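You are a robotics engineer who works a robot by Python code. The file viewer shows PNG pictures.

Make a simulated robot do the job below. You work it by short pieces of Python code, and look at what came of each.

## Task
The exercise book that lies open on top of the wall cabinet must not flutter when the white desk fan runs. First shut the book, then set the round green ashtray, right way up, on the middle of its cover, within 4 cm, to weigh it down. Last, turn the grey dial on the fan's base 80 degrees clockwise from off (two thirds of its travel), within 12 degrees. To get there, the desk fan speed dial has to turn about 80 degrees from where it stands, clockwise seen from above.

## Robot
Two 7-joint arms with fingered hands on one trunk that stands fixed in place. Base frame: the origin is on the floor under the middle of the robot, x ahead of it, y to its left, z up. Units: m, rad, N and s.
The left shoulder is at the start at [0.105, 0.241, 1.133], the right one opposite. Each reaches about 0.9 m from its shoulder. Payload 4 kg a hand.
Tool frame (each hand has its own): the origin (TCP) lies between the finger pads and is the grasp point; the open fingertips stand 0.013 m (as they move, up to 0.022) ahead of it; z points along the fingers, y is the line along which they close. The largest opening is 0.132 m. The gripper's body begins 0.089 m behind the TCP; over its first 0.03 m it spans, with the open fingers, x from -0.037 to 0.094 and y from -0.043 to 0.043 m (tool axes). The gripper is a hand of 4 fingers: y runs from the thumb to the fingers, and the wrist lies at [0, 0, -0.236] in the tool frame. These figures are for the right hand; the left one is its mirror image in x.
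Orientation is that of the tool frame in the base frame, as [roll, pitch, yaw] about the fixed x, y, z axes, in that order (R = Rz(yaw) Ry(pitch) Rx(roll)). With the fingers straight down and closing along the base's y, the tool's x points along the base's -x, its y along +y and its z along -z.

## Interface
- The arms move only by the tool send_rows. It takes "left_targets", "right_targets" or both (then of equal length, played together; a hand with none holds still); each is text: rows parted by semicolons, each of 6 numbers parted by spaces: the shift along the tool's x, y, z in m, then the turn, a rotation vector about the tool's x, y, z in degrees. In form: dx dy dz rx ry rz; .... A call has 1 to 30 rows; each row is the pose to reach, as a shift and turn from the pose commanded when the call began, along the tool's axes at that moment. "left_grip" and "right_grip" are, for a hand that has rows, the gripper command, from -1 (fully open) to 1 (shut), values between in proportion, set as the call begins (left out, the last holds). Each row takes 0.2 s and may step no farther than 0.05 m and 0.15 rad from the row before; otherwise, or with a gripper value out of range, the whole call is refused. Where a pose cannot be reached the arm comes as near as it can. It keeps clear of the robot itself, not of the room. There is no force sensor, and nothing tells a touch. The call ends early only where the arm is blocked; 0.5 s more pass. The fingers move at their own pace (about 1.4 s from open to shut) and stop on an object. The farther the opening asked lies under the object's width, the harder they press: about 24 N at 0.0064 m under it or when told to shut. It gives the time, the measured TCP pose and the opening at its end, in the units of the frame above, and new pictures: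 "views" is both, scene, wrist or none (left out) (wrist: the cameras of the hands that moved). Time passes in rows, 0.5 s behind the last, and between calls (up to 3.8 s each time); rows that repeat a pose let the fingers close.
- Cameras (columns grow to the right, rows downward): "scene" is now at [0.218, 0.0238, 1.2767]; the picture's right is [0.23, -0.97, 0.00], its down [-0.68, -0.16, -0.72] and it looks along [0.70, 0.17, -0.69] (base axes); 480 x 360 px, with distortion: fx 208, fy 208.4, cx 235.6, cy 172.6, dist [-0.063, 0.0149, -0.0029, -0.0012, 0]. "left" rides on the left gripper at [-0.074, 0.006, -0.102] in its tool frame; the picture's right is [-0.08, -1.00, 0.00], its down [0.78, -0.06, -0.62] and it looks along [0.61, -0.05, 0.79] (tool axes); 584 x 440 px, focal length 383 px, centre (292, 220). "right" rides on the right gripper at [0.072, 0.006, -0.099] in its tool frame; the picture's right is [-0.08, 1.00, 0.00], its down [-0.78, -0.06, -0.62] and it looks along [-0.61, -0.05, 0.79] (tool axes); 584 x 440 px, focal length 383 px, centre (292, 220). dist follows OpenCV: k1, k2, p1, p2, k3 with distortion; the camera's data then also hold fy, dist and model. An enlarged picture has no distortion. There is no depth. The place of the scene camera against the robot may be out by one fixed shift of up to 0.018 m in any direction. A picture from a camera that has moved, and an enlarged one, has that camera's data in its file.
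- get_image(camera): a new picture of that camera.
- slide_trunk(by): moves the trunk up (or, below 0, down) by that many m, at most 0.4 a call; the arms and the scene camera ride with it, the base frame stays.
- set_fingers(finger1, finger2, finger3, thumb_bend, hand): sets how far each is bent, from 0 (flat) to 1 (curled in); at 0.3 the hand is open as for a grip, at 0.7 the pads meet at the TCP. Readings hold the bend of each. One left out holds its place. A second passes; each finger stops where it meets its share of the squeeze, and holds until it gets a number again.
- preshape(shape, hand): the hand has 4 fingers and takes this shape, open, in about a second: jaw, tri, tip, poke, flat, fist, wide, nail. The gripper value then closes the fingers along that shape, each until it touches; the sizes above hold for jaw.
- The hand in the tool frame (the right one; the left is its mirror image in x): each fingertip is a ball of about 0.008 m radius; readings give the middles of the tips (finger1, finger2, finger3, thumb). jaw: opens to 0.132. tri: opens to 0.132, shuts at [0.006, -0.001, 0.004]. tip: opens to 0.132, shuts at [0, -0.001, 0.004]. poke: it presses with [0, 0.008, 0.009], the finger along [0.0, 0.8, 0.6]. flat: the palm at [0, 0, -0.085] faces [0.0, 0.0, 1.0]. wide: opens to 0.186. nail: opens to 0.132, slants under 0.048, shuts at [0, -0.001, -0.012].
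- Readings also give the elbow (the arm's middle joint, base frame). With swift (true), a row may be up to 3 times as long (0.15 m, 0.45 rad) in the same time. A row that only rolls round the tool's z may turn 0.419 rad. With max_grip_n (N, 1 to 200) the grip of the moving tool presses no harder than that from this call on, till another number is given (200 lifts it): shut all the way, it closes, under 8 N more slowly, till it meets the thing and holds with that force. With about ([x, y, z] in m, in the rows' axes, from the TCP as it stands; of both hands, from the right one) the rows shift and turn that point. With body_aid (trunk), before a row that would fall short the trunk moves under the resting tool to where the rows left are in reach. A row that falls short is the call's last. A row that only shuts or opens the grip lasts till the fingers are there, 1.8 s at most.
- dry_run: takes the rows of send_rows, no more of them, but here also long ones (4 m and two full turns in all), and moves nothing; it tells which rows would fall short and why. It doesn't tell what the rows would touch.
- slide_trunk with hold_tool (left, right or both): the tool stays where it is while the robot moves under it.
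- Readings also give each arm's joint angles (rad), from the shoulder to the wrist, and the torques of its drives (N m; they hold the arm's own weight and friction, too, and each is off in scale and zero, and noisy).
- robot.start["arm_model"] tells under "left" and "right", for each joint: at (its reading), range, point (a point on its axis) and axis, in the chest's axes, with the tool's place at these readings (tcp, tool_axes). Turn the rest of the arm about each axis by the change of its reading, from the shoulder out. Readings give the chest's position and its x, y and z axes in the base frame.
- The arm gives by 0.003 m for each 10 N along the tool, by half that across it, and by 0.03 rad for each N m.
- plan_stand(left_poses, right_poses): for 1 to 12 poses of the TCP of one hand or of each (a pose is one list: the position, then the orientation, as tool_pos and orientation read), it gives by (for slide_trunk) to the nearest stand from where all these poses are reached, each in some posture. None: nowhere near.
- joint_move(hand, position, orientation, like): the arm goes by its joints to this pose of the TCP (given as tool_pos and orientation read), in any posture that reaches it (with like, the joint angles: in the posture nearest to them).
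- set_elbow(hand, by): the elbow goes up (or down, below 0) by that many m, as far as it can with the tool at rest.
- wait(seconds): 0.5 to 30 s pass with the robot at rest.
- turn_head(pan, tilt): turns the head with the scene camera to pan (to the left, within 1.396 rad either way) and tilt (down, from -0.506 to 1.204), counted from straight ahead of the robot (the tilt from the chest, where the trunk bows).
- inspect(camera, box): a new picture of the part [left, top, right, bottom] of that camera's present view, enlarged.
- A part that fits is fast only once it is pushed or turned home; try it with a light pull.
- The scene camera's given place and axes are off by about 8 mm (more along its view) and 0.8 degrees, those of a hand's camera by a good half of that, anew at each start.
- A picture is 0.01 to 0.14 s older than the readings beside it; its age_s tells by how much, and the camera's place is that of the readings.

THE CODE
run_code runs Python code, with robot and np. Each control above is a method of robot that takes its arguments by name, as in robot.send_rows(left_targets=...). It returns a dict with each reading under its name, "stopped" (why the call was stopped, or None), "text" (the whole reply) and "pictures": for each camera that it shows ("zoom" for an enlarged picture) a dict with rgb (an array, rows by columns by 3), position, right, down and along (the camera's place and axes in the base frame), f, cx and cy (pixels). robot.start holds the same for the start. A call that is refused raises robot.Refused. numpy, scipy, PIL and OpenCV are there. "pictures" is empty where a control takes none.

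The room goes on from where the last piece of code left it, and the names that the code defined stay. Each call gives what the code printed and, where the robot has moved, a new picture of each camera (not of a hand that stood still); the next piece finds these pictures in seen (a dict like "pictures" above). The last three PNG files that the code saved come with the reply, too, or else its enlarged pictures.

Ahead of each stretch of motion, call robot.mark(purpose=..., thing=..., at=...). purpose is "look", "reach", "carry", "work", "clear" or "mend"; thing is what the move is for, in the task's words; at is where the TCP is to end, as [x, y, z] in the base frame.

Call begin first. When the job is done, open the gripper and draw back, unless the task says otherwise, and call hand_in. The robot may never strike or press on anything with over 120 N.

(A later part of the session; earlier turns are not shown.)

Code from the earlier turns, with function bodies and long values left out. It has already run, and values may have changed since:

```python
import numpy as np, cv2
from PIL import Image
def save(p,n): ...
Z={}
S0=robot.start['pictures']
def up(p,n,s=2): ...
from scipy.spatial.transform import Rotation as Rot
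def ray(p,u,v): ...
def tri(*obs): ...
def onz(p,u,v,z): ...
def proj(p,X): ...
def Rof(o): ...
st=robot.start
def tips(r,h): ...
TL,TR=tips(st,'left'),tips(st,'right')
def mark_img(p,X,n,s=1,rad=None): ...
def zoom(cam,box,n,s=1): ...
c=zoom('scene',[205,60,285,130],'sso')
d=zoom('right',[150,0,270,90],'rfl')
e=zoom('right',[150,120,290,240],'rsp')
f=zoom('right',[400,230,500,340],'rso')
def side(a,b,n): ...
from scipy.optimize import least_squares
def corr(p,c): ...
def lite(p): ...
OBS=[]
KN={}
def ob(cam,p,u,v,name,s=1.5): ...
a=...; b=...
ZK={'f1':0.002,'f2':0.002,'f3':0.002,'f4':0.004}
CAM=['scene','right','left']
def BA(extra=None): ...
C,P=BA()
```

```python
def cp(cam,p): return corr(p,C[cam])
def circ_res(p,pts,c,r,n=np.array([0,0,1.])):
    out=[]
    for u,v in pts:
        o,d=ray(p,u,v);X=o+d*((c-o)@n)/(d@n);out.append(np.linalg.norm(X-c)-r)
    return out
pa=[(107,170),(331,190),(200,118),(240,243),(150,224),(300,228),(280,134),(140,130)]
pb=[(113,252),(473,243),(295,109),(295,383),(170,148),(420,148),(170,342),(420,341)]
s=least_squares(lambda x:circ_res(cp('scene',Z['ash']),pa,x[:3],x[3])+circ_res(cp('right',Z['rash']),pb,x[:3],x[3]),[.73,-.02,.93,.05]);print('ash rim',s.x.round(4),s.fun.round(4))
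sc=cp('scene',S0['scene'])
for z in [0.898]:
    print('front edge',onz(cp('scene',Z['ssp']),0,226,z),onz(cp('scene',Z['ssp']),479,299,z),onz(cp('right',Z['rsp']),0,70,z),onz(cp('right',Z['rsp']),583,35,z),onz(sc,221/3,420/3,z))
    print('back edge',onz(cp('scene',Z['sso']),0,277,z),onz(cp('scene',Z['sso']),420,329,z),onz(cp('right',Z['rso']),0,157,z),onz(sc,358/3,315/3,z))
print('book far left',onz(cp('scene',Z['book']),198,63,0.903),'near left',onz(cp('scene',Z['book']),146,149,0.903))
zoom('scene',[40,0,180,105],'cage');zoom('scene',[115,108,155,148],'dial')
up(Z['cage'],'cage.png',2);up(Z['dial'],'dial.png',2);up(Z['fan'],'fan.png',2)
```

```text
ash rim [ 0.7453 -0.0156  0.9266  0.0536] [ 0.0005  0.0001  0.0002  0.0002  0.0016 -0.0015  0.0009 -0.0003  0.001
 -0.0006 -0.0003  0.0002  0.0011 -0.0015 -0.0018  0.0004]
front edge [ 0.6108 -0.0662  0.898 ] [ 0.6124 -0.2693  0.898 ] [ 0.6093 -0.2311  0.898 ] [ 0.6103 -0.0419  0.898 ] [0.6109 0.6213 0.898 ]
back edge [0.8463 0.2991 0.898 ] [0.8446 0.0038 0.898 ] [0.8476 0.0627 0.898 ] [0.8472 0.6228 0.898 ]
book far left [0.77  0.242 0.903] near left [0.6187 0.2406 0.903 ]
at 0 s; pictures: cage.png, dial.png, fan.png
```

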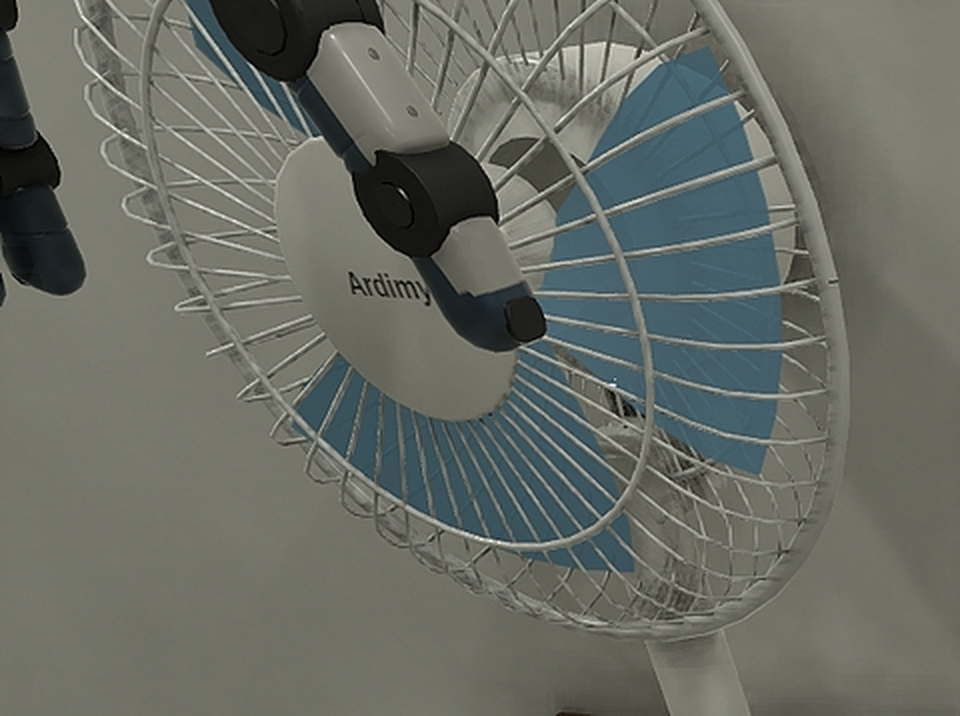

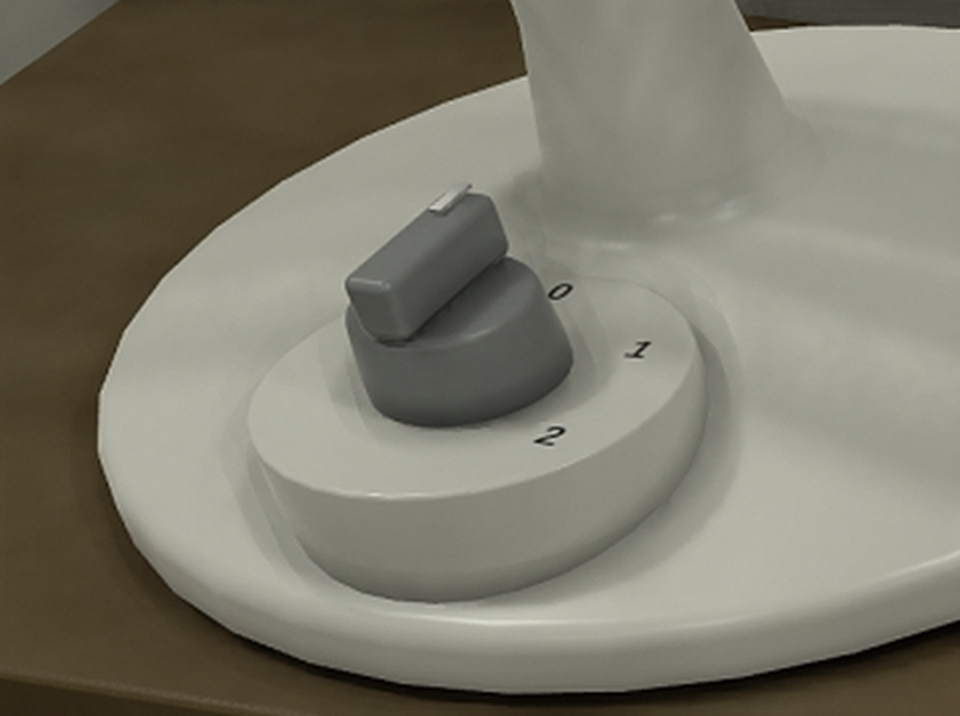

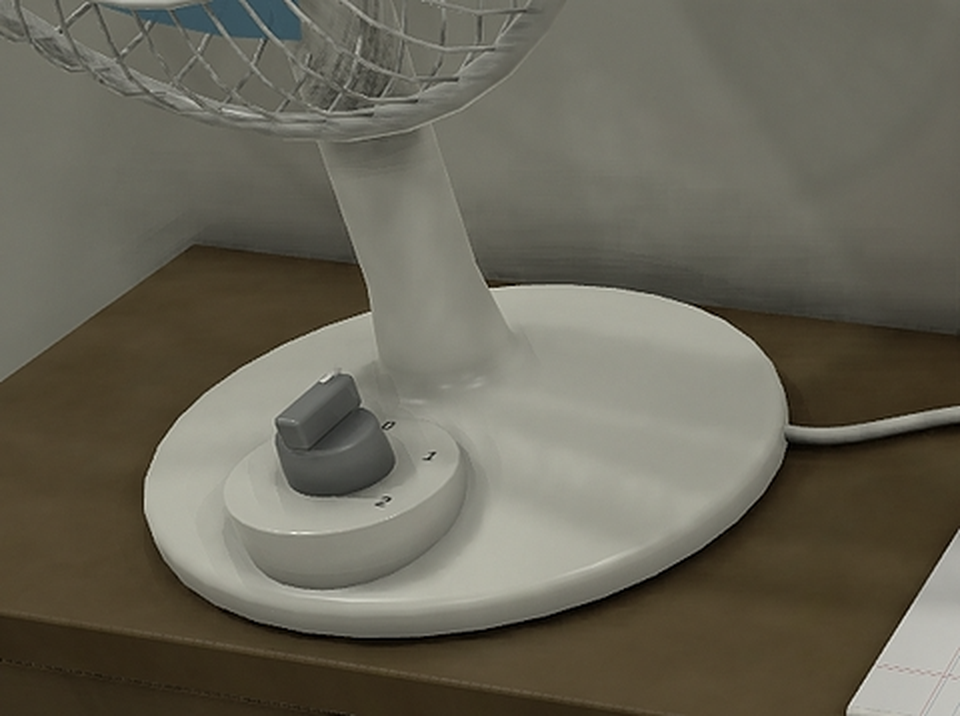

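```python
pf=cp('scene',Z['fan']);pd_=cp('scene',Z['dial'])
pts=np.array([(145,490),(170,425),(260,352),(360,314),(550,286),(680,302),(760,355),(786,410),(740,500),(600,572),(400,614),(250,600),(170,550)])/2
for z in [0.905,0.91]:
    s=least_squares(lambda x:circ_res(pf,pts,np.array([x[0],x[1],z]),x[2]),[.72,.42,.1]);print('base',z,s.x.round(4),np.abs(s.fun).max().round(4))
pts=np.array([(248,418),(275,365),(340,318),(600,277),(670,305),(697,350),(660,410),(560,470),(400,497),(290,475)])/2
for z in [0.92,0.93,0.94,0.95]:
    s=least_squares(lambda x:circ_res(pd_,pts,np.array([x[0],x[1],z]),x[2]),[.68,.42,.03]);c=s.x;print('ped',z,s.x.round(4),np.abs(s.fun).max().round(4),[np.degrees(np.arctan2(*(onz(pd_,u/2,v/2,z)[:2]-c[:2])[::-1])).round(1) for u,v in [(560,291),(638,349),(549,436)]])
print('bar',[onz(pd_,u/2,v/2,0.96) for u,v in [(347,281),(388,287),(493,197),(460,194)]])
R0=np.diag([-1.,1,-1])
def RR(pitch,yaw,roll=0): # pitch from straight down towards forward, yaw to the left, roll about tool z
    return Rot.from_euler('z',yaw,degrees=True).as_matrix()@Rot.from_euler('y',-pitch,degrees=True).as_matrix()@R0@Rot.from_euler('z',roll,degrees=True).as_matrix()
CMD={h:(np.array(st[h+'_tool_pos']),R0.copy()) for h in ['left','right']}
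def rows(h,poses,frm=None):
    p0,Rr=frm or CMD[h]
    return '; '.join(' '.join('%.5f'%v for v in np.r_[Rr.T@(np.array(p)-p0),np.degrees(Rot.from_matrix(Rr.T@R).as_rotvec())]) for p,R in poses)
def pl(p,R): return [float(v) for v in np.r_[p,Rot.from_matrix(R).as_euler('xyz')]]
F3=np.array([-0.023,0.074,0.005])
for pit,yaw in [(60,0),(60,20),(70,25),(50,15)]:
    R=RR(pit,yaw)
    ps=[(np.array(t)-R@F3,R) for t in [(0.505,0.02,0.90),(0.505,0.03,0.85),(0.51,0.12,0.85),(0.52,0.12,0.95),(0.62,0.12,1.02)]]
    print(pit,yaw,robot.dry_run(right_targets=rows('right',ps))['text'])
for pit in [0,10,20]:
    print(pit,robot.dry_run(right_targets=rows('right',[((0.745,-0.016,0.921),RR(pit,0)),((0.695,0.15,0.927),RR(pit,0))]))['text'])
```

```text
base 0.905 [0.7326 0.4274 0.1075] 0.0036
base 0.91 [0.7255 0.4217 0.106 ] 0.0035
ped 0.92 [0.6785 0.4386 0.0361] 0.0008 [np.float64(3.0), np.float64(-55.6), np.float64(-119.7)]
ped 0.93 [0.6652 0.4263 0.035 ] 0.0007 [np.float64(3.0), np.float64(-55.5), np.float64(-119.7)]
ped 0.94 [0.6519 0.414  0.034 ] 0.0007 [np.float64(3.0), np.float64(-55.4), np.float64(-119.8)]
ped 0.95 [0.6386 0.4018 0.0329] 0.0007 [np.float64(3.1), np.float64(-55.5), np.float64(-119.7)]
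bar [array([0.6462, 0.4252, 0.96  ]), array([0.6461, 0.4179, 0.96  ]), array([0.6747, 0.4175, 0.96  ]), array([0.6743, 0.4232, 0.96  ])]
60 0 every row is in reach
right fingertips at the last pose, as now bent (base frame): [[0.596, 0.12, 0.98], [0.608, 0.12, 1.0], [0.619, 0.12, 1.02], [0.607, -0.029, 1.001]]
60 20 right hand would fall short: row 1, 2, 3 (row 1: joint 4, 5 at its end (1 is at the shoulder); short by 0.021 m and 0.07 rad; another posture of the arm reaches the last pose; with body_aid the robot looks for a place from which the rows are in reach)
right fingertips at the last pose, as now bent (base frame): [[0.598, 0.112, 0.98], [0.609, 0.116, 1.0], [0.619, 0.12, 1.02], [0.659, -0.024, 1.001]]
70 25 right hand would fall short: row 1, 2, 3, 4, 5 (row 1: joint 4, 5 at its end (1 is at the shoulder); short by 0.055 m and 0.209 rad; another posture of the arm reaches the last pose; with body_aid the robot looks for a place from which the rows are in reach)
right fingertips at the last pose, as now bent (base frame): [[0.605, 0.113, 0.977], [0.612, 0.117, 0.999], [0.619, 0.12, 1.02], [0.674, -0.019, 0.999]]
50 15 every row is in reach
right fingertips at the last pose, as now bent (base frame): [[0.591, 0.112, 0.985], [0.605, 0.116, 1.003], [0.619, 0.12, 1.02], [0.643, -0.028, 1.003]]
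0 right hand would fall short: row 1, 2 (row 1: the arm would meet the robot's body; short by 0.027 m and 0.0 rad; no clear posture reaches the last pose from here; it does with the tool turned by [0.367, -0.367, 0.0] rad about the base axes; with body_aid the robot looks for a place from which the rows are in reach)
right fingertips at the last pose, as now bent (base frame): [[0.671, 0.224, 0.922], [0.694, 0.224, 0.922], [0.717, 0.224, 0.922], [0.694, 0.075, 0.923]]
10 right hand would fall short: row 2 (row 2: the arm would meet the robot's body; short by 0.088 m and 0.0 rad; no clear posture reaches the last pose from here; it does with the tool turned by [0.175, -0.192, 0.035] rad about the base axes; with body_aid the robot looks for a place from which the rows are in reach)
right fingertips at the last pose, as now bent (base frame): [[0.673, 0.224, 0.918], [0.695, 0.224, 0.922], [0.718, 0.224, 0.926], [0.695, 0.075, 0.923]]
20 right hand would fall short: row 2 (row 2: the arm would meet the robot's body; short by 0.032 m and 0.0 rad; the last pose is in reach with the trunk moved by -0.1 m; with body_aid the robot looks for a place from which the rows are in reach)
right fingertips at the last pose, as now bent (base frame): [[0.674, 0.224, 0.915], [0.696, 0.224, 0.922], [0.718, 0.224, 0.93], [0.696, 0.075, 0.923]]
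at 0 s; pictures: scene
```

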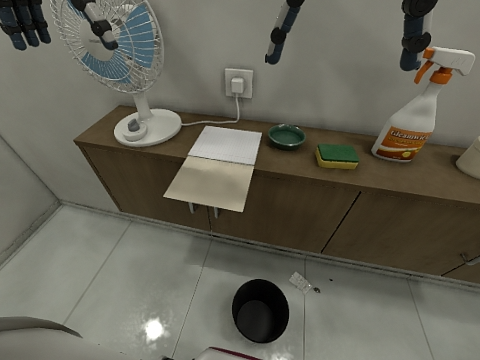

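```python
R=RR(55,10)
bk=[pl(np.array(t)-R@F3,R) for t in [(0.505,0.03,0.85),(0.51,0.12,0.85),(0.62,0.12,1.02)]]
for pit,y1,y2 in [(0,0,0),(0,30,30),(0,-30,-30),(10,0,0),(10,20,30),(15,0,20),(15,20,40),(20,0,30),(20,20,40),(25,10,30)]:
    a=[pl((0.745,-0.016,0.921),RR(pit,y1)),pl((0.695,0.15,0.927),RR(pit,y2)),pl((0.695,0.13,0.99),RR(pit,y2))]
    r1=robot.plan_stand(right_poses=a); r2=robot.plan_stand(right_poses=a+bk)
    print(pit,y1,y2,r1['text'][:150],'|',r2['text'][:150])
```

```text
0 0 0 by: None | by: None
0 30 30 by: None | by: None
0 -30 -30 by: None | by: None
10 0 0 by: None | by: None
10 20 30 by: -0.1 | by: None
15 0 20 by: -0.1 | by: None
15 20 40 by: -0.1 | by: None
20 0 30 by: -0.1 | by: 0.0
20 20 40 by: -0.1 | by: 0.0
25 10 30 by: -0.1 | by: 0.0
at 0 s; pictures: scene
```

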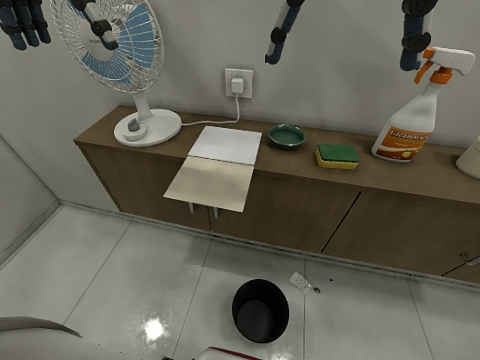

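```python
R=RR(55,10)
bkp=[(np.array(t)-R@F3,R) for t in [(0.505,0.03,0.85),(0.51,0.12,0.85),(0.52,0.12,0.95),(0.62,0.12,1.02)]]
for pit,y1,y2 in [(15,10,30),(15,10,45),(18,10,35),(20,0,30),(20,15,35),(20,15,50),(22,15,35),(25,15,30),(25,0,15),(30,0,0)]:
    a=[((0.73,-0.016,1.0),RR(pit,y1)),((0.745,-0.016,0.921),RR(pit,y1)),((0.72,0.05,0.97),RR(pit,(y1+y2)/2)),((0.695,0.15,0.96),RR(pit,y2)),((0.695,0.15,0.927),RR(pit,y2)),((0.67,0.13,1.0),RR(pit,y2))]
    print(pit,y1,y2,robot.dry_run(right_targets=rows('right',bkp+a))['text'].split('\n')[0])
```

```text
15 10 30 right hand would fall short: row 8, 9 (row 8: the arm would meet the robot's body; short by 0.029 m and 0.052 rad; another posture of the arm reaches the last pose; with body_aid the robot looks for a place from which the rows are in reach)
15 10 45 right hand would fall short: row 8, 9 (row 8: the arm would meet the robot's body; short by 0.021 m and 0.052 rad; another posture of the arm reaches the last pose; with body_aid the robot looks for a place from which the rows are in reach)
18 10 35 every row is in reach
20 0 30 every row is in reach
20 15 35 every row is in reach
20 15 50 every row is in reach
22 15 35 every row is in reach
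25 15 30 every row is in reach
25 0 15 every row is in reach
30 0 0 every row is in reach
at 0 s; pictures: scene
```

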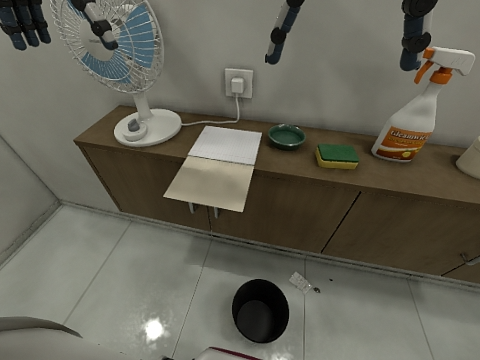

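```python
from scipy.interpolate import PchipInterpolator, CubicSpline
def path(h,via,step=0.04,astep=0.12,ease=True,n=None):
    p0,Rr=CMD[h]
    ps=np.array([p0]+[v[0] for v in via],float); Rs=[Rr]+[v[1] for v in via]
    rv=np.array([Rot.from_matrix(Rr.T@R).as_rotvec() for R in Rs])
    d=[max(np.linalg.norm(ps[i+1]-ps[i])/step,np.linalg.norm(Rot.from_matrix(Rs[i].T@Rs[i+1]).as_rotvec())/astep,1e-3) for i in range(len(via))]
    t=np.r_[0,np.cumsum(d)]
    f=PchipInterpolator(t,np.hstack([ps,rv]))
    tt=np.linspace(0,t[-1],600);Y=f(tt)
    ds=np.maximum(np.linalg.norm(np.diff(Y[:,:3],axis=0),axis=1)/step,np.linalg.norm(np.diff(Y[:,3:],axis=0),axis=1)/astep)
    S=np.r_[0,np.cumsum(ds)]
    N=n or max(int(np.ceil(S[-1]+(1.1 if ease else 0))),2)
    w=np.ones(N)
    if ease and N>=4: w[0]=0.55;w[-1]=0.4
    u=np.cumsum(w)/w.sum()*S[-1]
    return [(y[:3],Rr@Rot.from_rotvec(y[3:]).as_matrix()) for y in f(np.interp(u,S,tt))]
LAST={}
def go(h,poses,**kw):
    r=robot.send_rows(**{h+'_targets':rows(h,poses)},**kw)
    CMD[h]=(np.array(poses[-1][0],float),poses[-1][1])
    LAST['r']=r
    e=np.array(r[h+'_tool_pos'])-CMD[h][0]; ea=np.degrees(Rot.from_matrix(Rof(r[h+'_orientation'])@CMD[h][1].T).as_rotvec())
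    print('t',r['time'],'stopped',r['stopped'],'pos',r[h+'_tool_pos'],'err',e.round(4),ea.round(2),'open',r[h+'_opening'],'joints',r[h+'_joint angles'],'chest',r['chest position'])
    return r
def tp(t,R): return (np.array(t)-R@F3,R)
RB=RR(60,3)
via=[tp((0.51,0.022,1.02),RR(36,2)),tp((0.505,0.018,0.90),RR(56,3)),tp((0.505,0.036,0.852),RB),tp((0.507,0.08,0.847),RB),tp((0.508,0.125,0.856),RB)]
ps=path('right',via,step=0.043,astep=0.135)
for p,R in ps: print((p+R@F3).round(3),end=' ')
d=robot.dry_run(right_targets=rows('right',ps))['text'];print(len(ps),d)
if d.startswith('every row'):
    robot.mark(purpose='reach',thing='exercise book cover',at=[float(v) for v in ps[-1][0]])
    r=go('right',ps)
```

```text
[0.52  0.031 1.18 ] [0.518 0.029 1.147] [0.515 0.027 1.113] [0.513 0.025 1.077] [0.511 0.023 1.04 ] [0.509 0.021 1.003] [0.507 0.02  0.966] [0.506 0.018 0.929] [0.505 0.019 0.89 ] [0.505 0.032 0.855] [0.507 0.071 0.847] [0.508 0.11  0.851] [0.508 0.125 0.856] 13 every row is in reach
right fingertips at the last pose, as now bent (base frame): [[0.484, 0.124, 0.816], [0.496, 0.124, 0.836], [0.507, 0.125, 0.856], [0.503, -0.025, 0.837]]
t 3.1 stopped None pos [0.4953, 0.0485, 0.8384] err [-0.0008 -0.0018 -0.0002] [ 0.04  0.01 -0.08] open 0.1319 joints [2.011, -0.251, 0.838, 2.11, -2.496, -1.637, 1.03] chest [0.0857, 0.0, 1.1374]
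at 3 s; pictures: scene, right
```

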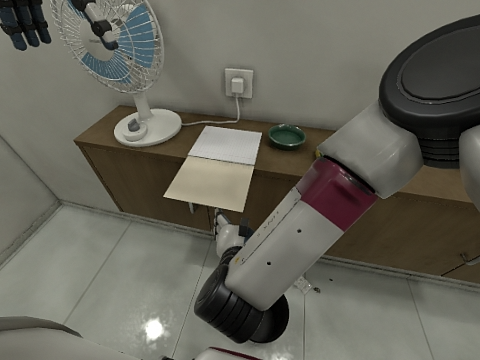

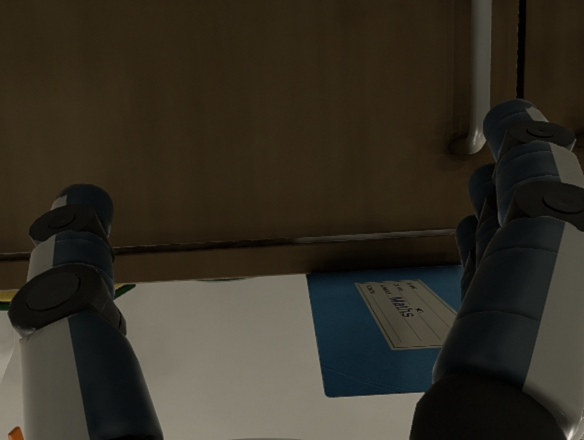

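```python
S1=dict(seen)
zoom('scene',[150,105,290,245],'book1')
bookpts=np.array([P['bFR'],P['bNR'],P['cL'],P['cR'],[0.77,0.242,0.903],[0.6187,0.2406,0.903]])
mark_img(cp('scene',Z['book1']),np.vstack([bookpts,tips(r,'right')]),'a.png',2)
mark_img(cp('right',S1['right']),np.vstack([bookpts,[[0.610,y,0.898] for y in np.arange(-0.2,0.2,0.05)]]),'b.png',2)
print(S1['scene']['position'],S1['scene']['along'])
```

```text
[0.2181 0.024  1.277 ] [ 0.7001  0.1671 -0.6942]
at 3 s; pictures: a.png, b.png
```

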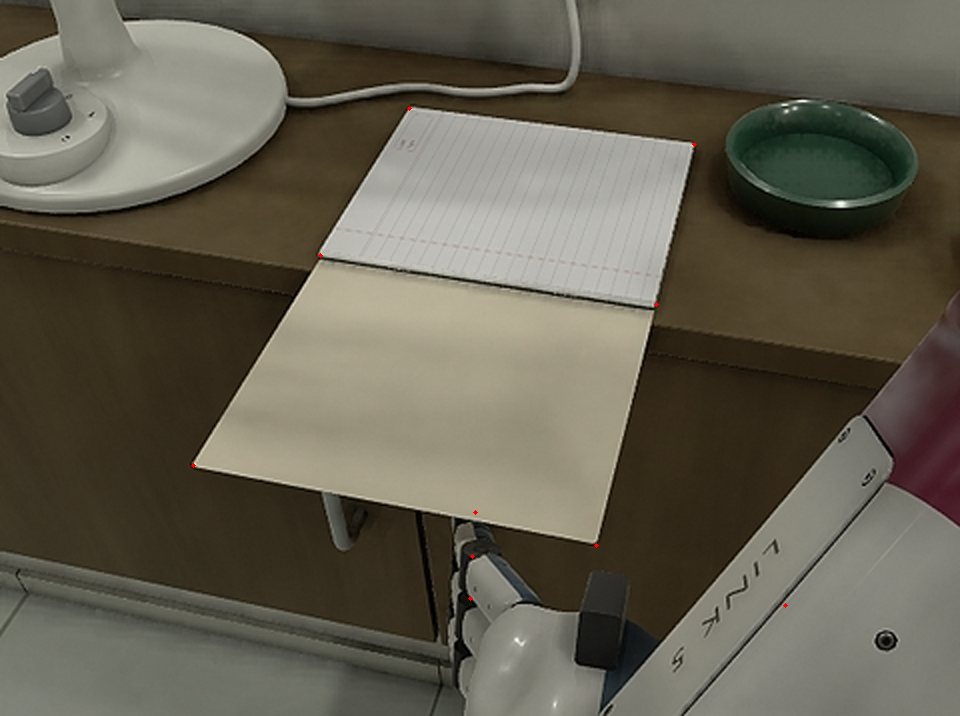

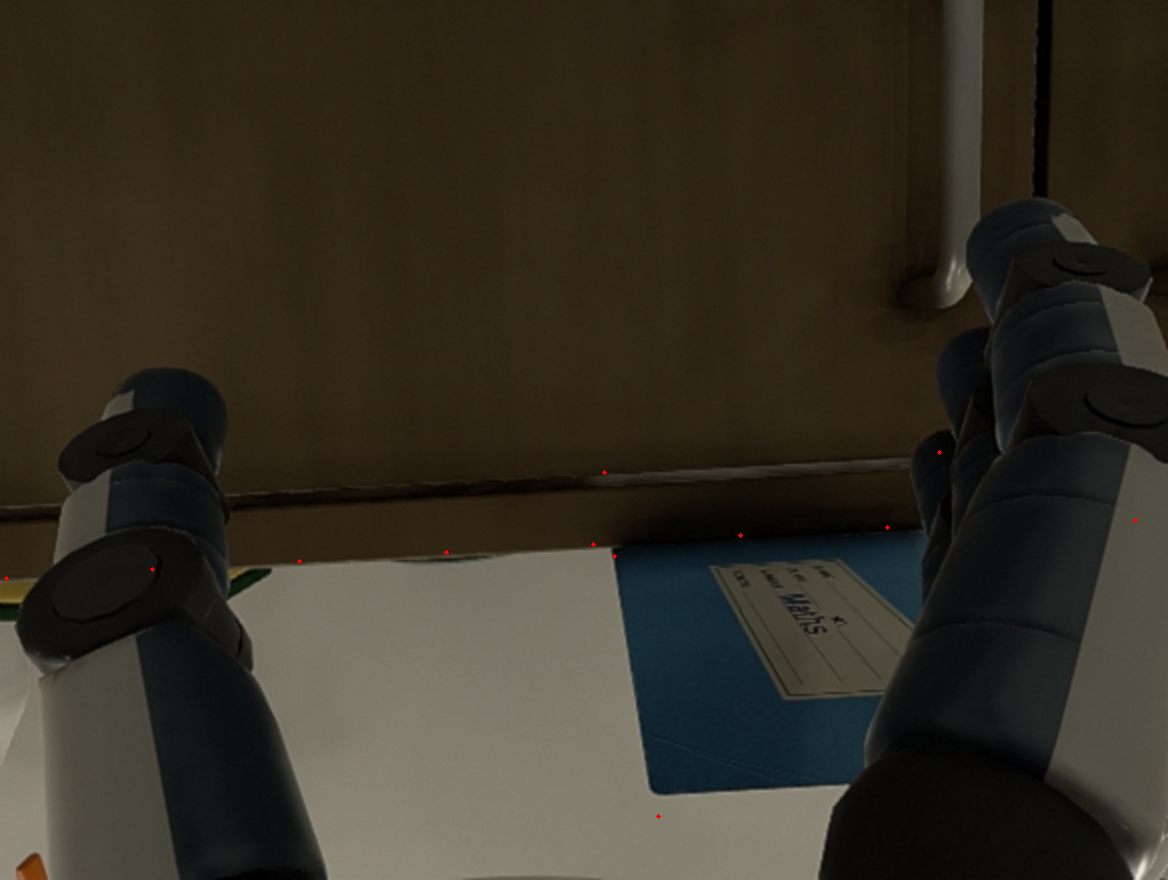

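```python
ob('right',S1['right'],651/2,794/2,'cR',2)
H=np.array([0.619,0.125,0.903])
arc=[]
for th in [-14,-5,5,16,28,40,52,64,76,88,99,110,120,128,132]:
    rad=0.114
    t=H+rad*np.array([-np.cos(np.radians(th)),0,np.sin(np.radians(th))])
    pit=60-max(0,th-40)/92*22
    arc.append(tp(t,RR(pit,3)))
d=robot.dry_run(right_targets=rows('right',arc))['text'];print(d)
if d.startswith('every row'):
    robot.mark(purpose='work',thing='exercise book cover',at=[float(v) for v in arc[-1][0]])
    r=go('right',arc)
```

```text
every row is in reach
right fingertips at the last pose, as now bent (base frame): [[0.659, 0.123, 0.96], [0.677, 0.124, 0.974], [0.695, 0.125, 0.988], [0.684, -0.025, 0.974]]
t 6.6 stopped None pos [0.6786, 0.0488, 0.978] err [ 0.0006 -0.0012  0.0005] [-0.2  -0.11 -0.09] open 0.1319 joints [2.21, 0.082, 1.141, 1.559, -1.834, -1.103, -0.024] chest [0.0863, 0.0004, 1.136]
at 7 s; pictures: scene, right
```

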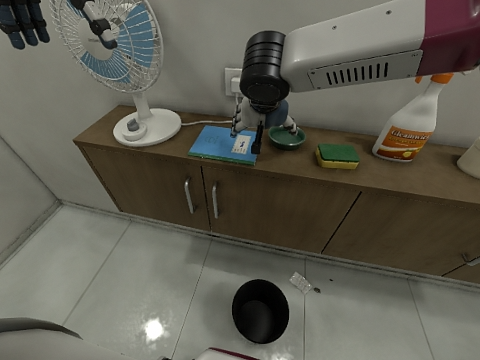

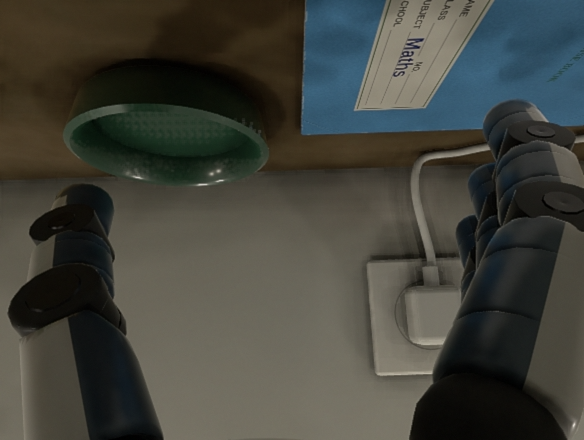

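```python
S2=dict(seen)
zoom('scene',[180,115,310,180],'book2')
zoom('right',[50,40,320,210],'rash2')
mark_img(cp('scene',Z['book2']),bookpts,'a.png',2)
an=np.radians(np.arange(0,360,15))
rim=np.c_[0.7453+0.0536*np.cos(an),-0.0156+0.0536*np.sin(an),0.9266+0*an]
mark_img(cp('right',Z['rash2']),np.vstack([rim,bookpts]),'b.png',2)
mark_img(cp('right',S2['right']),np.vstack([rim,bookpts,P['sock'],P['plug']]),'c.png',2)
```

```text
at 7 s; pictures: a.png, b.png, c.png
```

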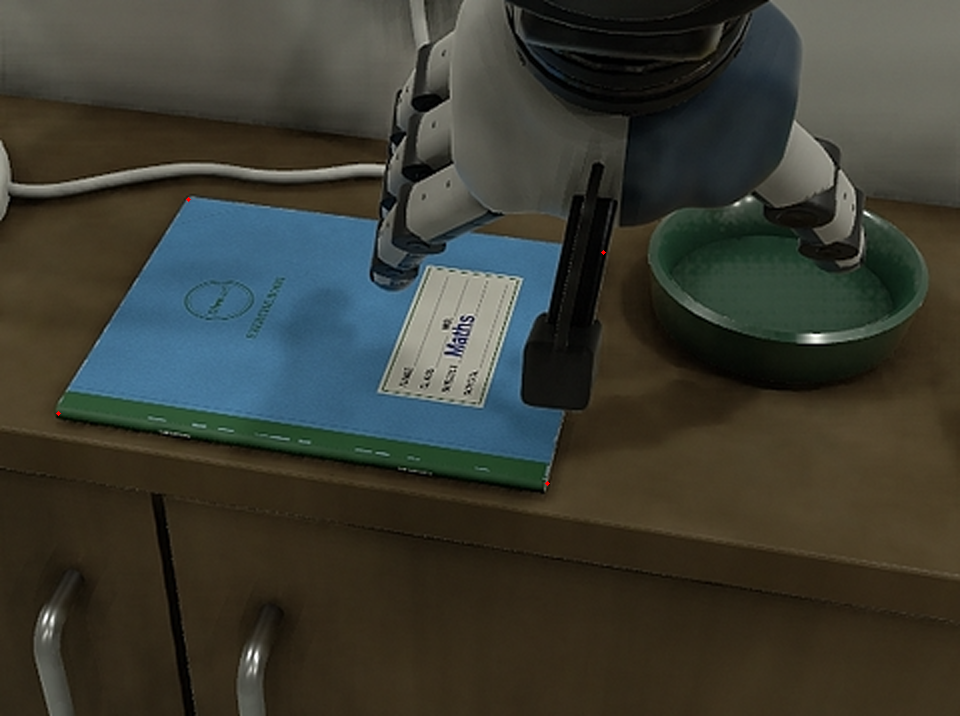

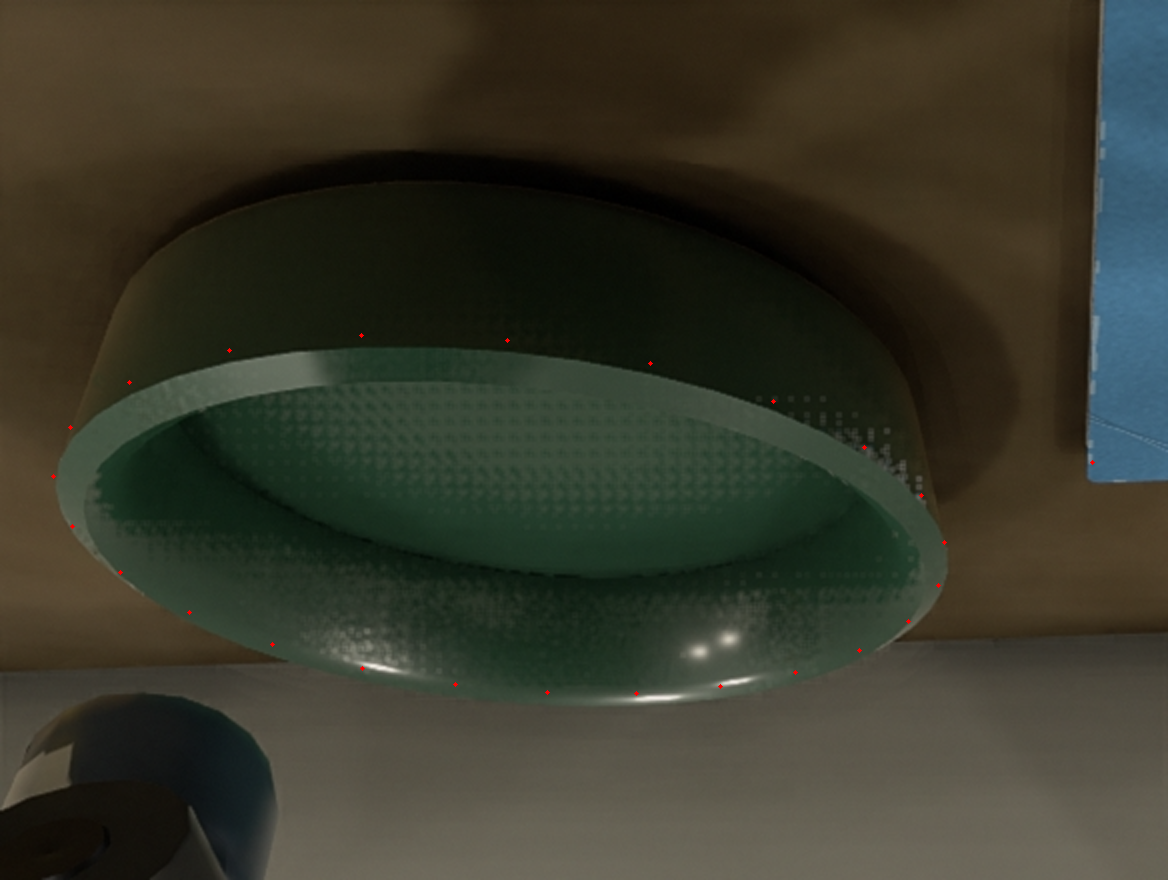

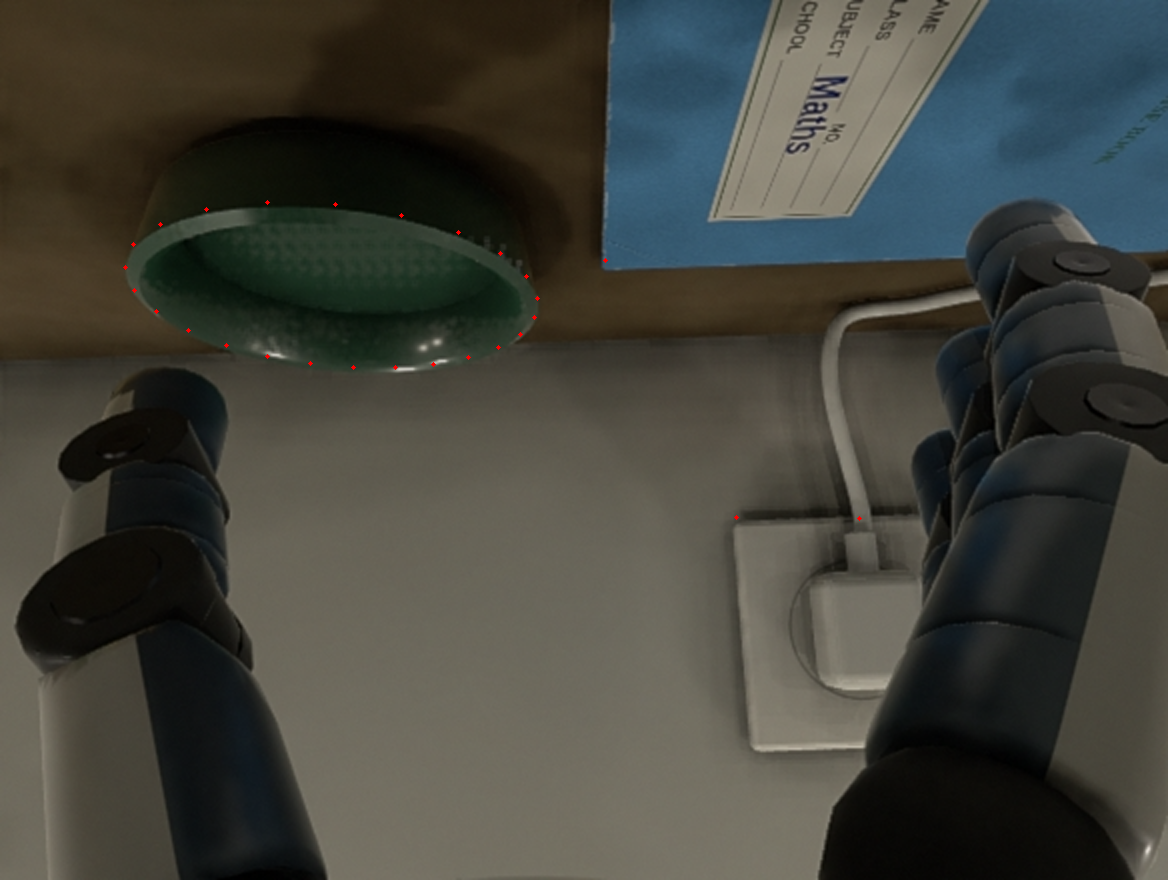

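```python
ob('right',S2['right'],736/2,523/2,'sock',1.5); ob('right',S2['right'],860/2,532/2,'plug',1.5)
ob('right',Z['rash2'],1088/2,481/2,'bFRc',1.5)
OBS[:]=[o for o in OBS if o[4]!='bFRc']
C,P=BA()
pc=np.array([(57,478),(947,565),(390,347),(600,706),(200,375),(700,392),(200,621),(850,660)])/2
s=least_squares(lambda x:circ_res(cp('scene',Z['ash']),pa,x[:3],x[3])+circ_res(cp('right',Z['rash']),pb,x[:3],x[3])+circ_res(cp('right',Z['rash2']),pc,x[:3],x[3]),[.73,-.02,.93,.05]);print('ash rim',s.x.round(4),s.fun.round(4))
ASH=s.x.copy()
# table height from the front edge (three views) and the back edge
def edge_res(x):
    out=[]
    for p,u,v in [(cp('scene',Z['ssp']),0,226),(cp('scene',Z['ssp']),479,299),(cp('right',Z['rsp']),0,70),(cp('right',Z['rsp']),583,35),(cp('right',S1['right']),150,282),(cp('right',S1['right']),300,274)]:
        o,d=ray(p,u,v);n=np.cross(d,[0,1,0]);n/=np.linalg.norm(n);out.append((np.array([x[0],0,x[1]])-o)@n)
    return out
s=least_squares(edge_res,[.61,.9]);print('edge',s.x.round(4),s.fun.round(4))
```

```text
cost 18.56694257586088
scene [ 0.0081  0.0086  0.0087 -0.0055  0.0074  0.0024]
right [ 0.002   0.001  -0.0143 -0.0037 -0.0043 -0.0124]
left [-0.0005 -0.0033 -0.0049  0.0032  0.0011 -0.0043]
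bFR [0.7676 0.0581 0.906 ] [0.0041 0.0013 0.0034]
bNR [0.6179 0.0569 0.9071] [0.003  0.0013 0.0037]
cL [0.4723 0.2406 0.9005] [0.0011 0.0009 0.0014]
cR [0.4713 0.0577 0.9006] [0.0011 0.0008 0.0012]
f1 [ 0.6251 -0.2869  0.0023] [0.005  0.0028 0.0029]
f2 [ 0.6806 -0.33    0.0021] [0.0051 0.0029 0.0029]
f3 [ 0.6885 -0.197   0.002 ] [0.0051 0.0028 0.003 ]
f4 [ 0.6635 -0.3553  0.004 ] [0.0051 0.003  0.0029]
gap [ 0.609  -0.2129  0.8805] [0.0032 0.0024 0.0038]
gapb [ 0.6115 -0.2184  0.5262] [0.0047 0.0034 0.0099]
plug [0.8214 0.1476 0.9866] [0.003  0.0014 0.0015]
sock [0.8398 0.1069 0.9801] [0.0034 0.0013 0.0016]
[]
ash rim [ 0.7435 -0.0153  0.929   0.0532] [ 0.0002  0.0007 -0.0002  0.001   0.002  -0.0007  0.0009 -0.0009  0.0012
 -0.0007 -0.      0.0001  0.0013 -0.0014 -0.0017  0.0002 -0.001   0.0006
  0.      0.0022 -0.0011 -0.0004 -0.0018 -0.0005]
edge [0.6099 0.8997] [ 0.0001 -0.0011  0.0006  0.0003  0.0003  0.0001]
at 7 s; pictures: none, as the robot has not moved
```

```python
RG=RR(19,18)
G=np.array([0.744,-0.0155,0.9205])-RG@np.array([0,-0.001,0.009])
via=[(G+[-0.028,0.022,0.05],RR(27,11)),(G+[-0.007,0,0.028],RG),(G,RG)]
ps=path('right',via,step=0.022,astep=0.08)
RP=RR(19,35)
PL=np.array([0.694,0.149,0.9205+0.006])-RP@np.array([0,-0.001,0.009])
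d=robot.dry_run(right_targets=rows('right',ps+[(G+[0,0,0.03],RG),(PL+[0,0,0.025],RP),(PL,RP)]))['text'];print(len(ps),d)
for p,R in ps: print((p+R@[0,-0.076,0.004]).round(3),(p+R@[0.023,0.074,0.005]).round(3))
if d.startswith('every row'):
    robot.mark(purpose='reach',thing='round green ashtray',at=[float(v) for v in G])
    r=go('right',ps)
    if r['stopped'] is None:
        r=go('right',[(G,RG)],right_grip=1,max_grip_n=18)
        print(r['right_fingertips'],r['right_bend']);print(tips(r,'right').round(4))
```

```text
8 every row is in reach
right fingertips at the last pose, as now bent (base frame): [[0.632, 0.197, 0.923], [0.649, 0.21, 0.93], [0.667, 0.222, 0.938], [0.735, 0.087, 0.931]]
[ 0.693 -0.035  0.975] [0.664 0.113 0.961]
[ 0.708 -0.049  0.975] [0.671 0.097 0.962]
[ 0.722 -0.062  0.976] [0.678 0.082 0.964]
[ 0.735 -0.073  0.974] [0.683 0.07  0.964]
[ 0.746 -0.081  0.968] [0.686 0.058 0.959]
[ 0.758 -0.087  0.954] [0.691 0.049 0.946]
[ 0.764 -0.087  0.934] [0.697 0.049 0.925]
[ 0.766 -0.087  0.925] [0.699 0.049 0.917]
t 8.7 stopped None pos [0.741, -0.0157, 0.931] err [ 0.0001 -0.0002  0.002 ] [-0.11  0.06  0.17] open 0.1319 joints [2.005, 0.141, 1.22, 1.079, -1.415, -1.126, -0.962] chest [0.0847, -0.0003, 1.1366]
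t 10.7 stopped None pos [0.741, -0.0152, 0.9306] err [0.0001 0.0003 0.0016] [-0.14 -0.01  0.15] open 0.0957 joints [2.005, 0.141, 1.22, 1.079, -1.417, -1.126, -0.96] chest [0.0847, -0.0002, 1.1366]
[[0.0232, 0.0497, 0.0047], [0.0004, 0.0586, 0.0052], [-0.0234, 0.0515, 0.0054], [0.0003, -0.0639, 0.0046]] [0.45, 0.39, 0.44, 0.39]
[[ 0.7061  0.0256  0.9185]
 [ 0.724   0.0409  0.9254]
 [ 0.7477  0.0412  0.933 ]
 [ 0.7621 -0.0756  0.9263]]
at 11 s; pictures: scene, right
```

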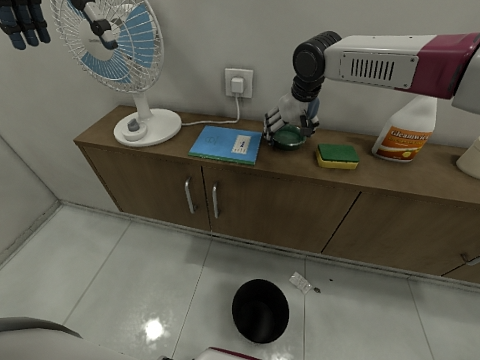

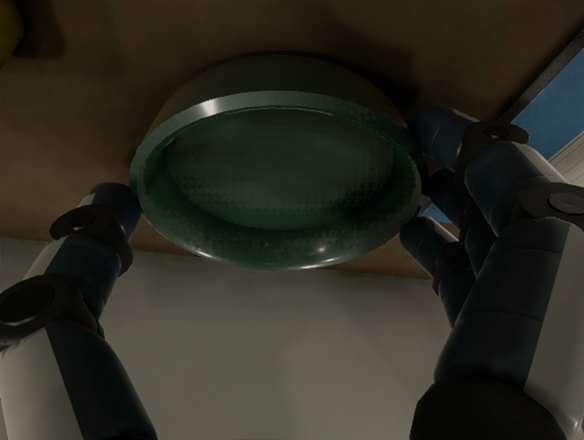

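```python
S3=dict(seen)
zoom('scene',[255,105,325,160],'g1');up(Z['g1'],'a.png',2)
zoom('right',[60,140,200,260],'g2');up(Z['g2'],'b.png',2)
zoom('right',[370,90,520,280],'g3');up(Z['g3'],'c.png',2)
T=tips(r,'right');print([round(float(np.linalg.norm(t[:2]-ASH[:2])),4) for t in T])
```

```text
[0.0554, 0.0594, 0.0566, 0.0631]
at 11 s; pictures: a.png, b.png, c.png
```

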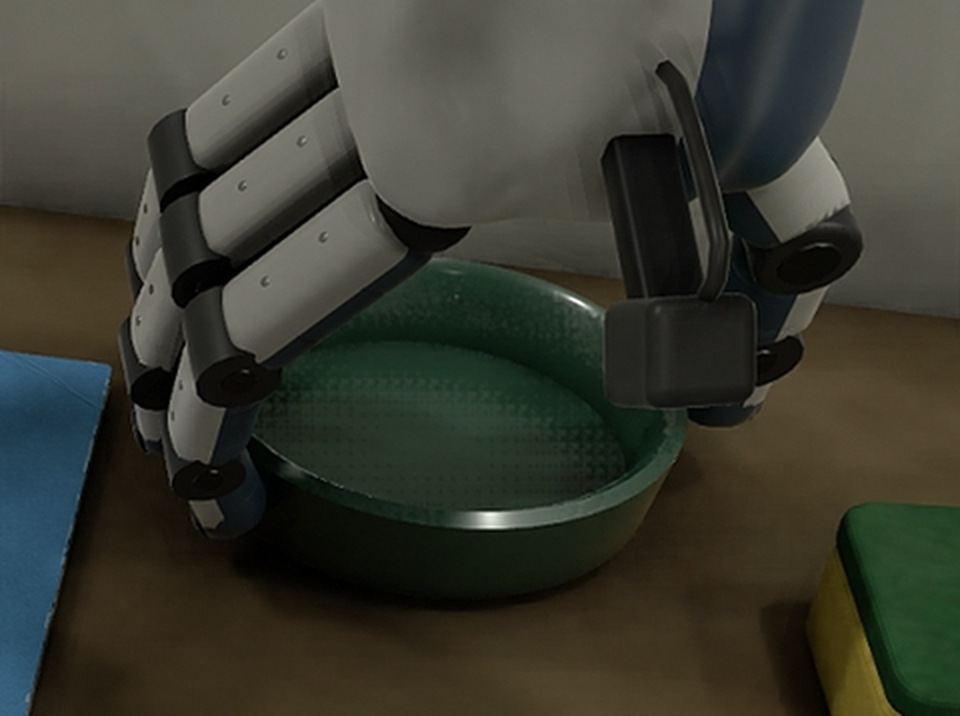

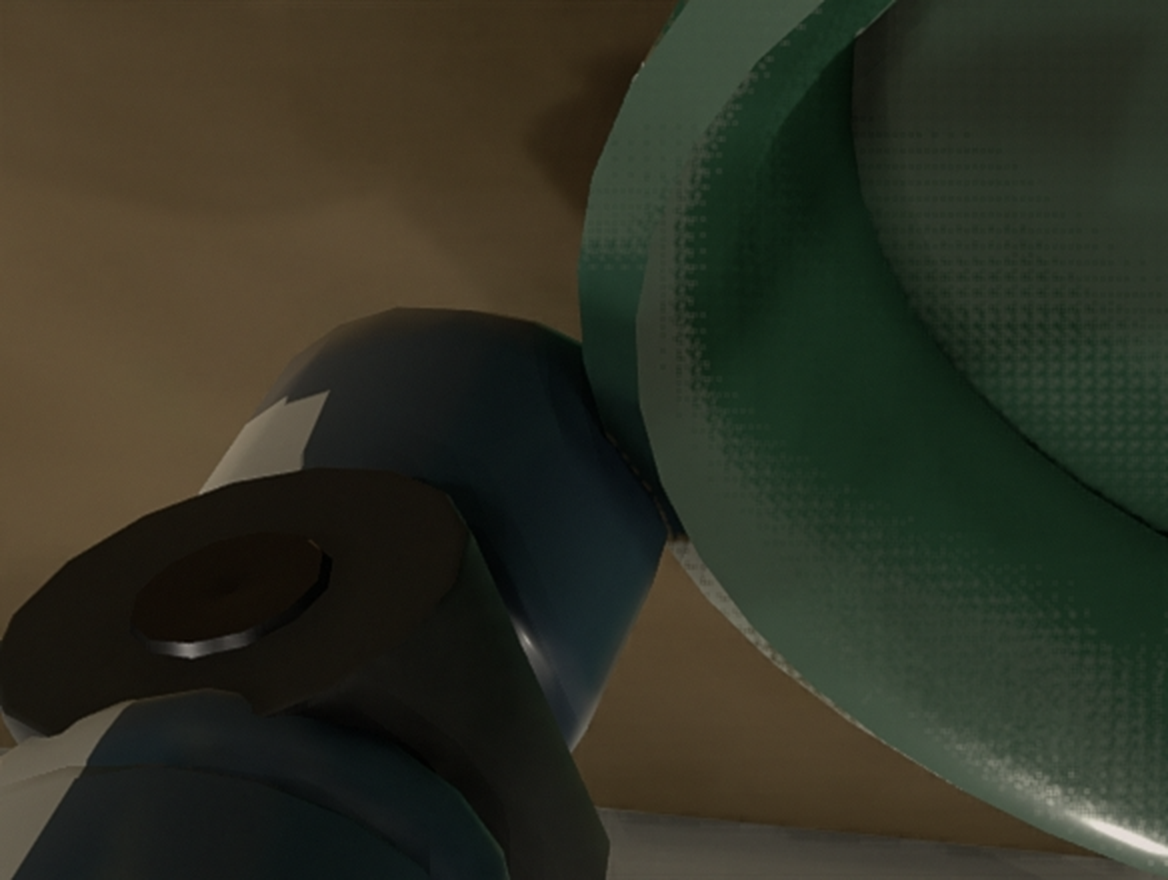

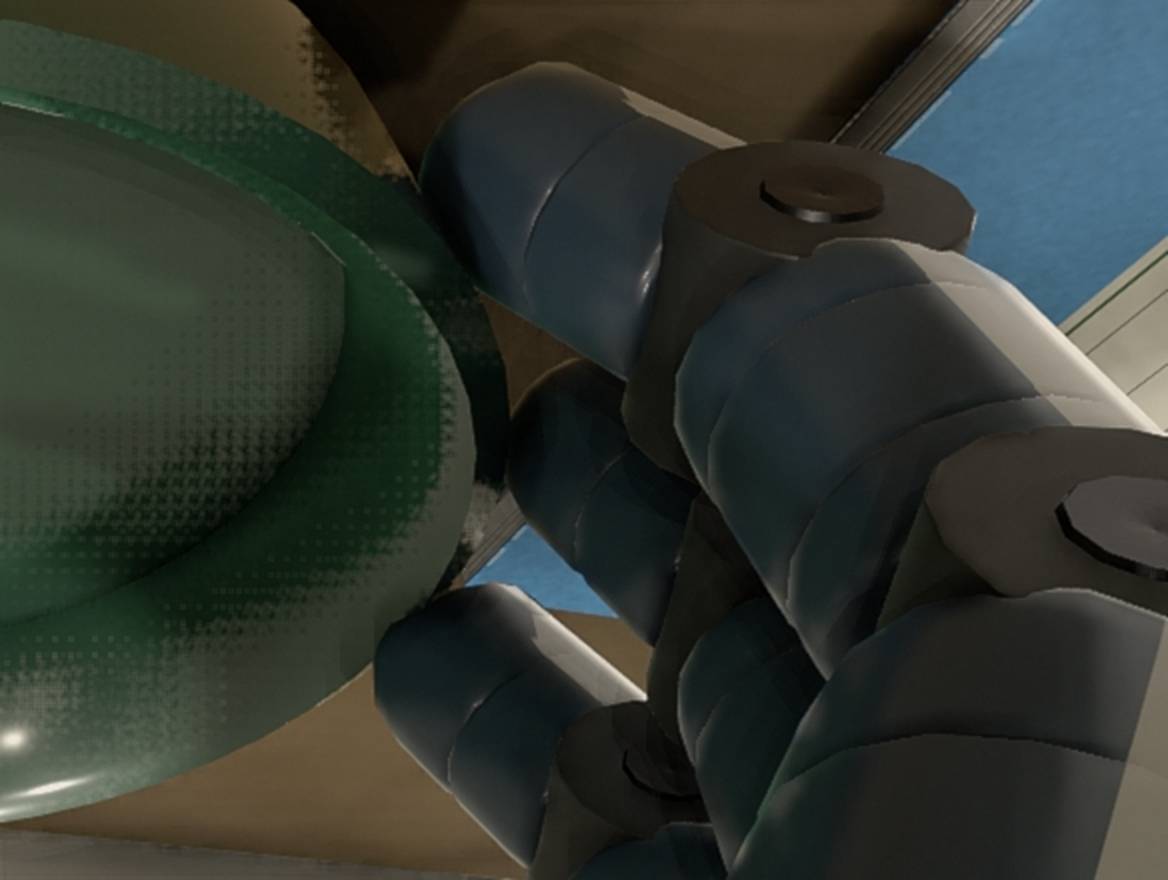

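```python
G2=G+np.array([0.002,-0.001,-0.0075])
robot.mark(purpose='mend',thing='round green ashtray',at=[float(v) for v in G2])
r=go('right',[(G,RG),(G+(G2-G)*0.4,RG),(G2,RG)],right_grip=-0.8)
print(tips(r,'right').round(4))
r=go('right',[(G2,RG)],right_grip=1,max_grip_n=18)
print(r['right_fingertips'],r['right_bend']);print(tips(r,'right').round(4))
```

```text
t 12.8 stopped None pos [0.743, -0.0168, 0.9236] err [ 0.0001 -0.0003  0.0021] [-0.2  -0.03  0.13] open 0.1178 joints [1.984, 0.145, 1.239, 1.072, -1.443, -1.129, -0.962] chest [0.0848, -0.0002, 1.1365]
[[ 0.7033  0.041   0.911 ]
 [ 0.7236  0.0483  0.918 ]
 [ 0.745   0.0548  0.9267]
 [ 0.7656 -0.0822  0.9215]]
t 14.4 stopped None pos [0.743, -0.0169, 0.9233] err [ 0.0001 -0.0004  0.0018] [-0.21  0.03  0.19] open 0.0967 joints [1.984, 0.145, 1.239, 1.073, -1.443, -1.129, -0.962] chest [0.0849, -0.0003, 1.1365]
[[0.0229, 0.051, 0.0049], [0.0004, 0.0579, 0.0047], [-0.0227, 0.057, 0.0054], [-0.0001, -0.0609, 0.0041]] [0.44, 0.4, 0.4, 0.4]
[[ 0.708   0.0252  0.9111]
 [ 0.726   0.0384  0.9185]
 [ 0.7473  0.0445  0.9254]
 [ 0.7634 -0.0743  0.9197]]
at 14 s; pictures: scene, right
```

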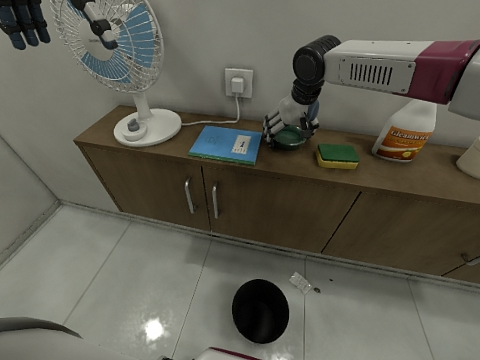

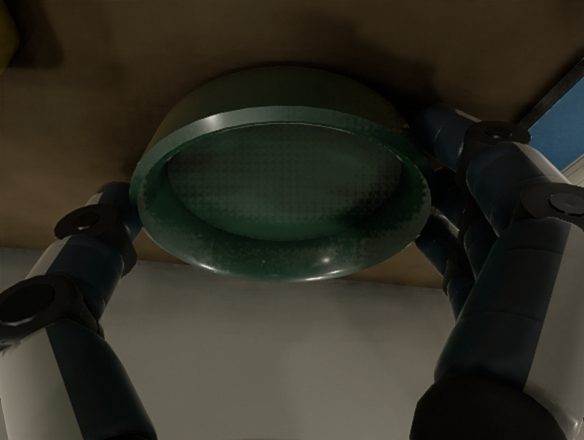

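```python
S4=dict(seen)
PL=np.array([0.693-0.0025,0.149-0.001,G2[2]+0.006])
mid=(G2+PL)/2
via=[(G2+[-0.001,0.002,0.022],RG),(np.r_[mid[:2],G2[2]+0.042],RR(19,27)),(PL+[0.001,-0.004,0.02],RP),(PL+[0,0,0.004],RP)]
ps=path('right',via,step=0.022,astep=0.06)+[(PL,RP)]
d=robot.dry_run(right_targets=rows('right',ps))['text'];print(len(ps),d)
if d.startswith('every row'):
    robot.mark(purpose='carry',thing='round green ashtray',at=[float(v) for v in PL])
    r=go('right',ps)
    print(r['right_fingertips'],r['right_joint torques']);print(tips(r,'right').round(4))
    zoom('scene',[180,110,280,180],'p1');up(Z['p1'],'a.png',2)
```

```text
12 every row is in reach
right fingertips at the last pose, as now bent (base frame): [[0.644, 0.178, 0.915], [0.658, 0.196, 0.923], [0.677, 0.208, 0.93], [0.726, 0.099, 0.924]]
t 17.1 stopped None pos [0.69, 0.1479, 0.9281] err [-0.0005 -0.0001  0.0006] [ 0.06 -0.33 -0.24] open 0.0933 joints [1.948, -0.187, 1.297, 0.862, -1.391, -1.143, -1.133] chest [0.085, -0.0004, 1.1373]
[[0.0231, 0.0493, 0.0045], [0.0005, 0.0573, 0.0056], [-0.0228, 0.0562, 0.0057], [0.0, -0.0583, 0.0028]] [15.99, 0.7, 3.75, -1.95, 0.01, 0.49, 0.09]
[[0.6452 0.1768 0.9161]
 [0.6585 0.1957 0.9225]
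 [0.6772 0.2074 0.9301]
 [0.724  0.1005 0.9256]]
at 17 s; pictures: scene, right, a.png
```

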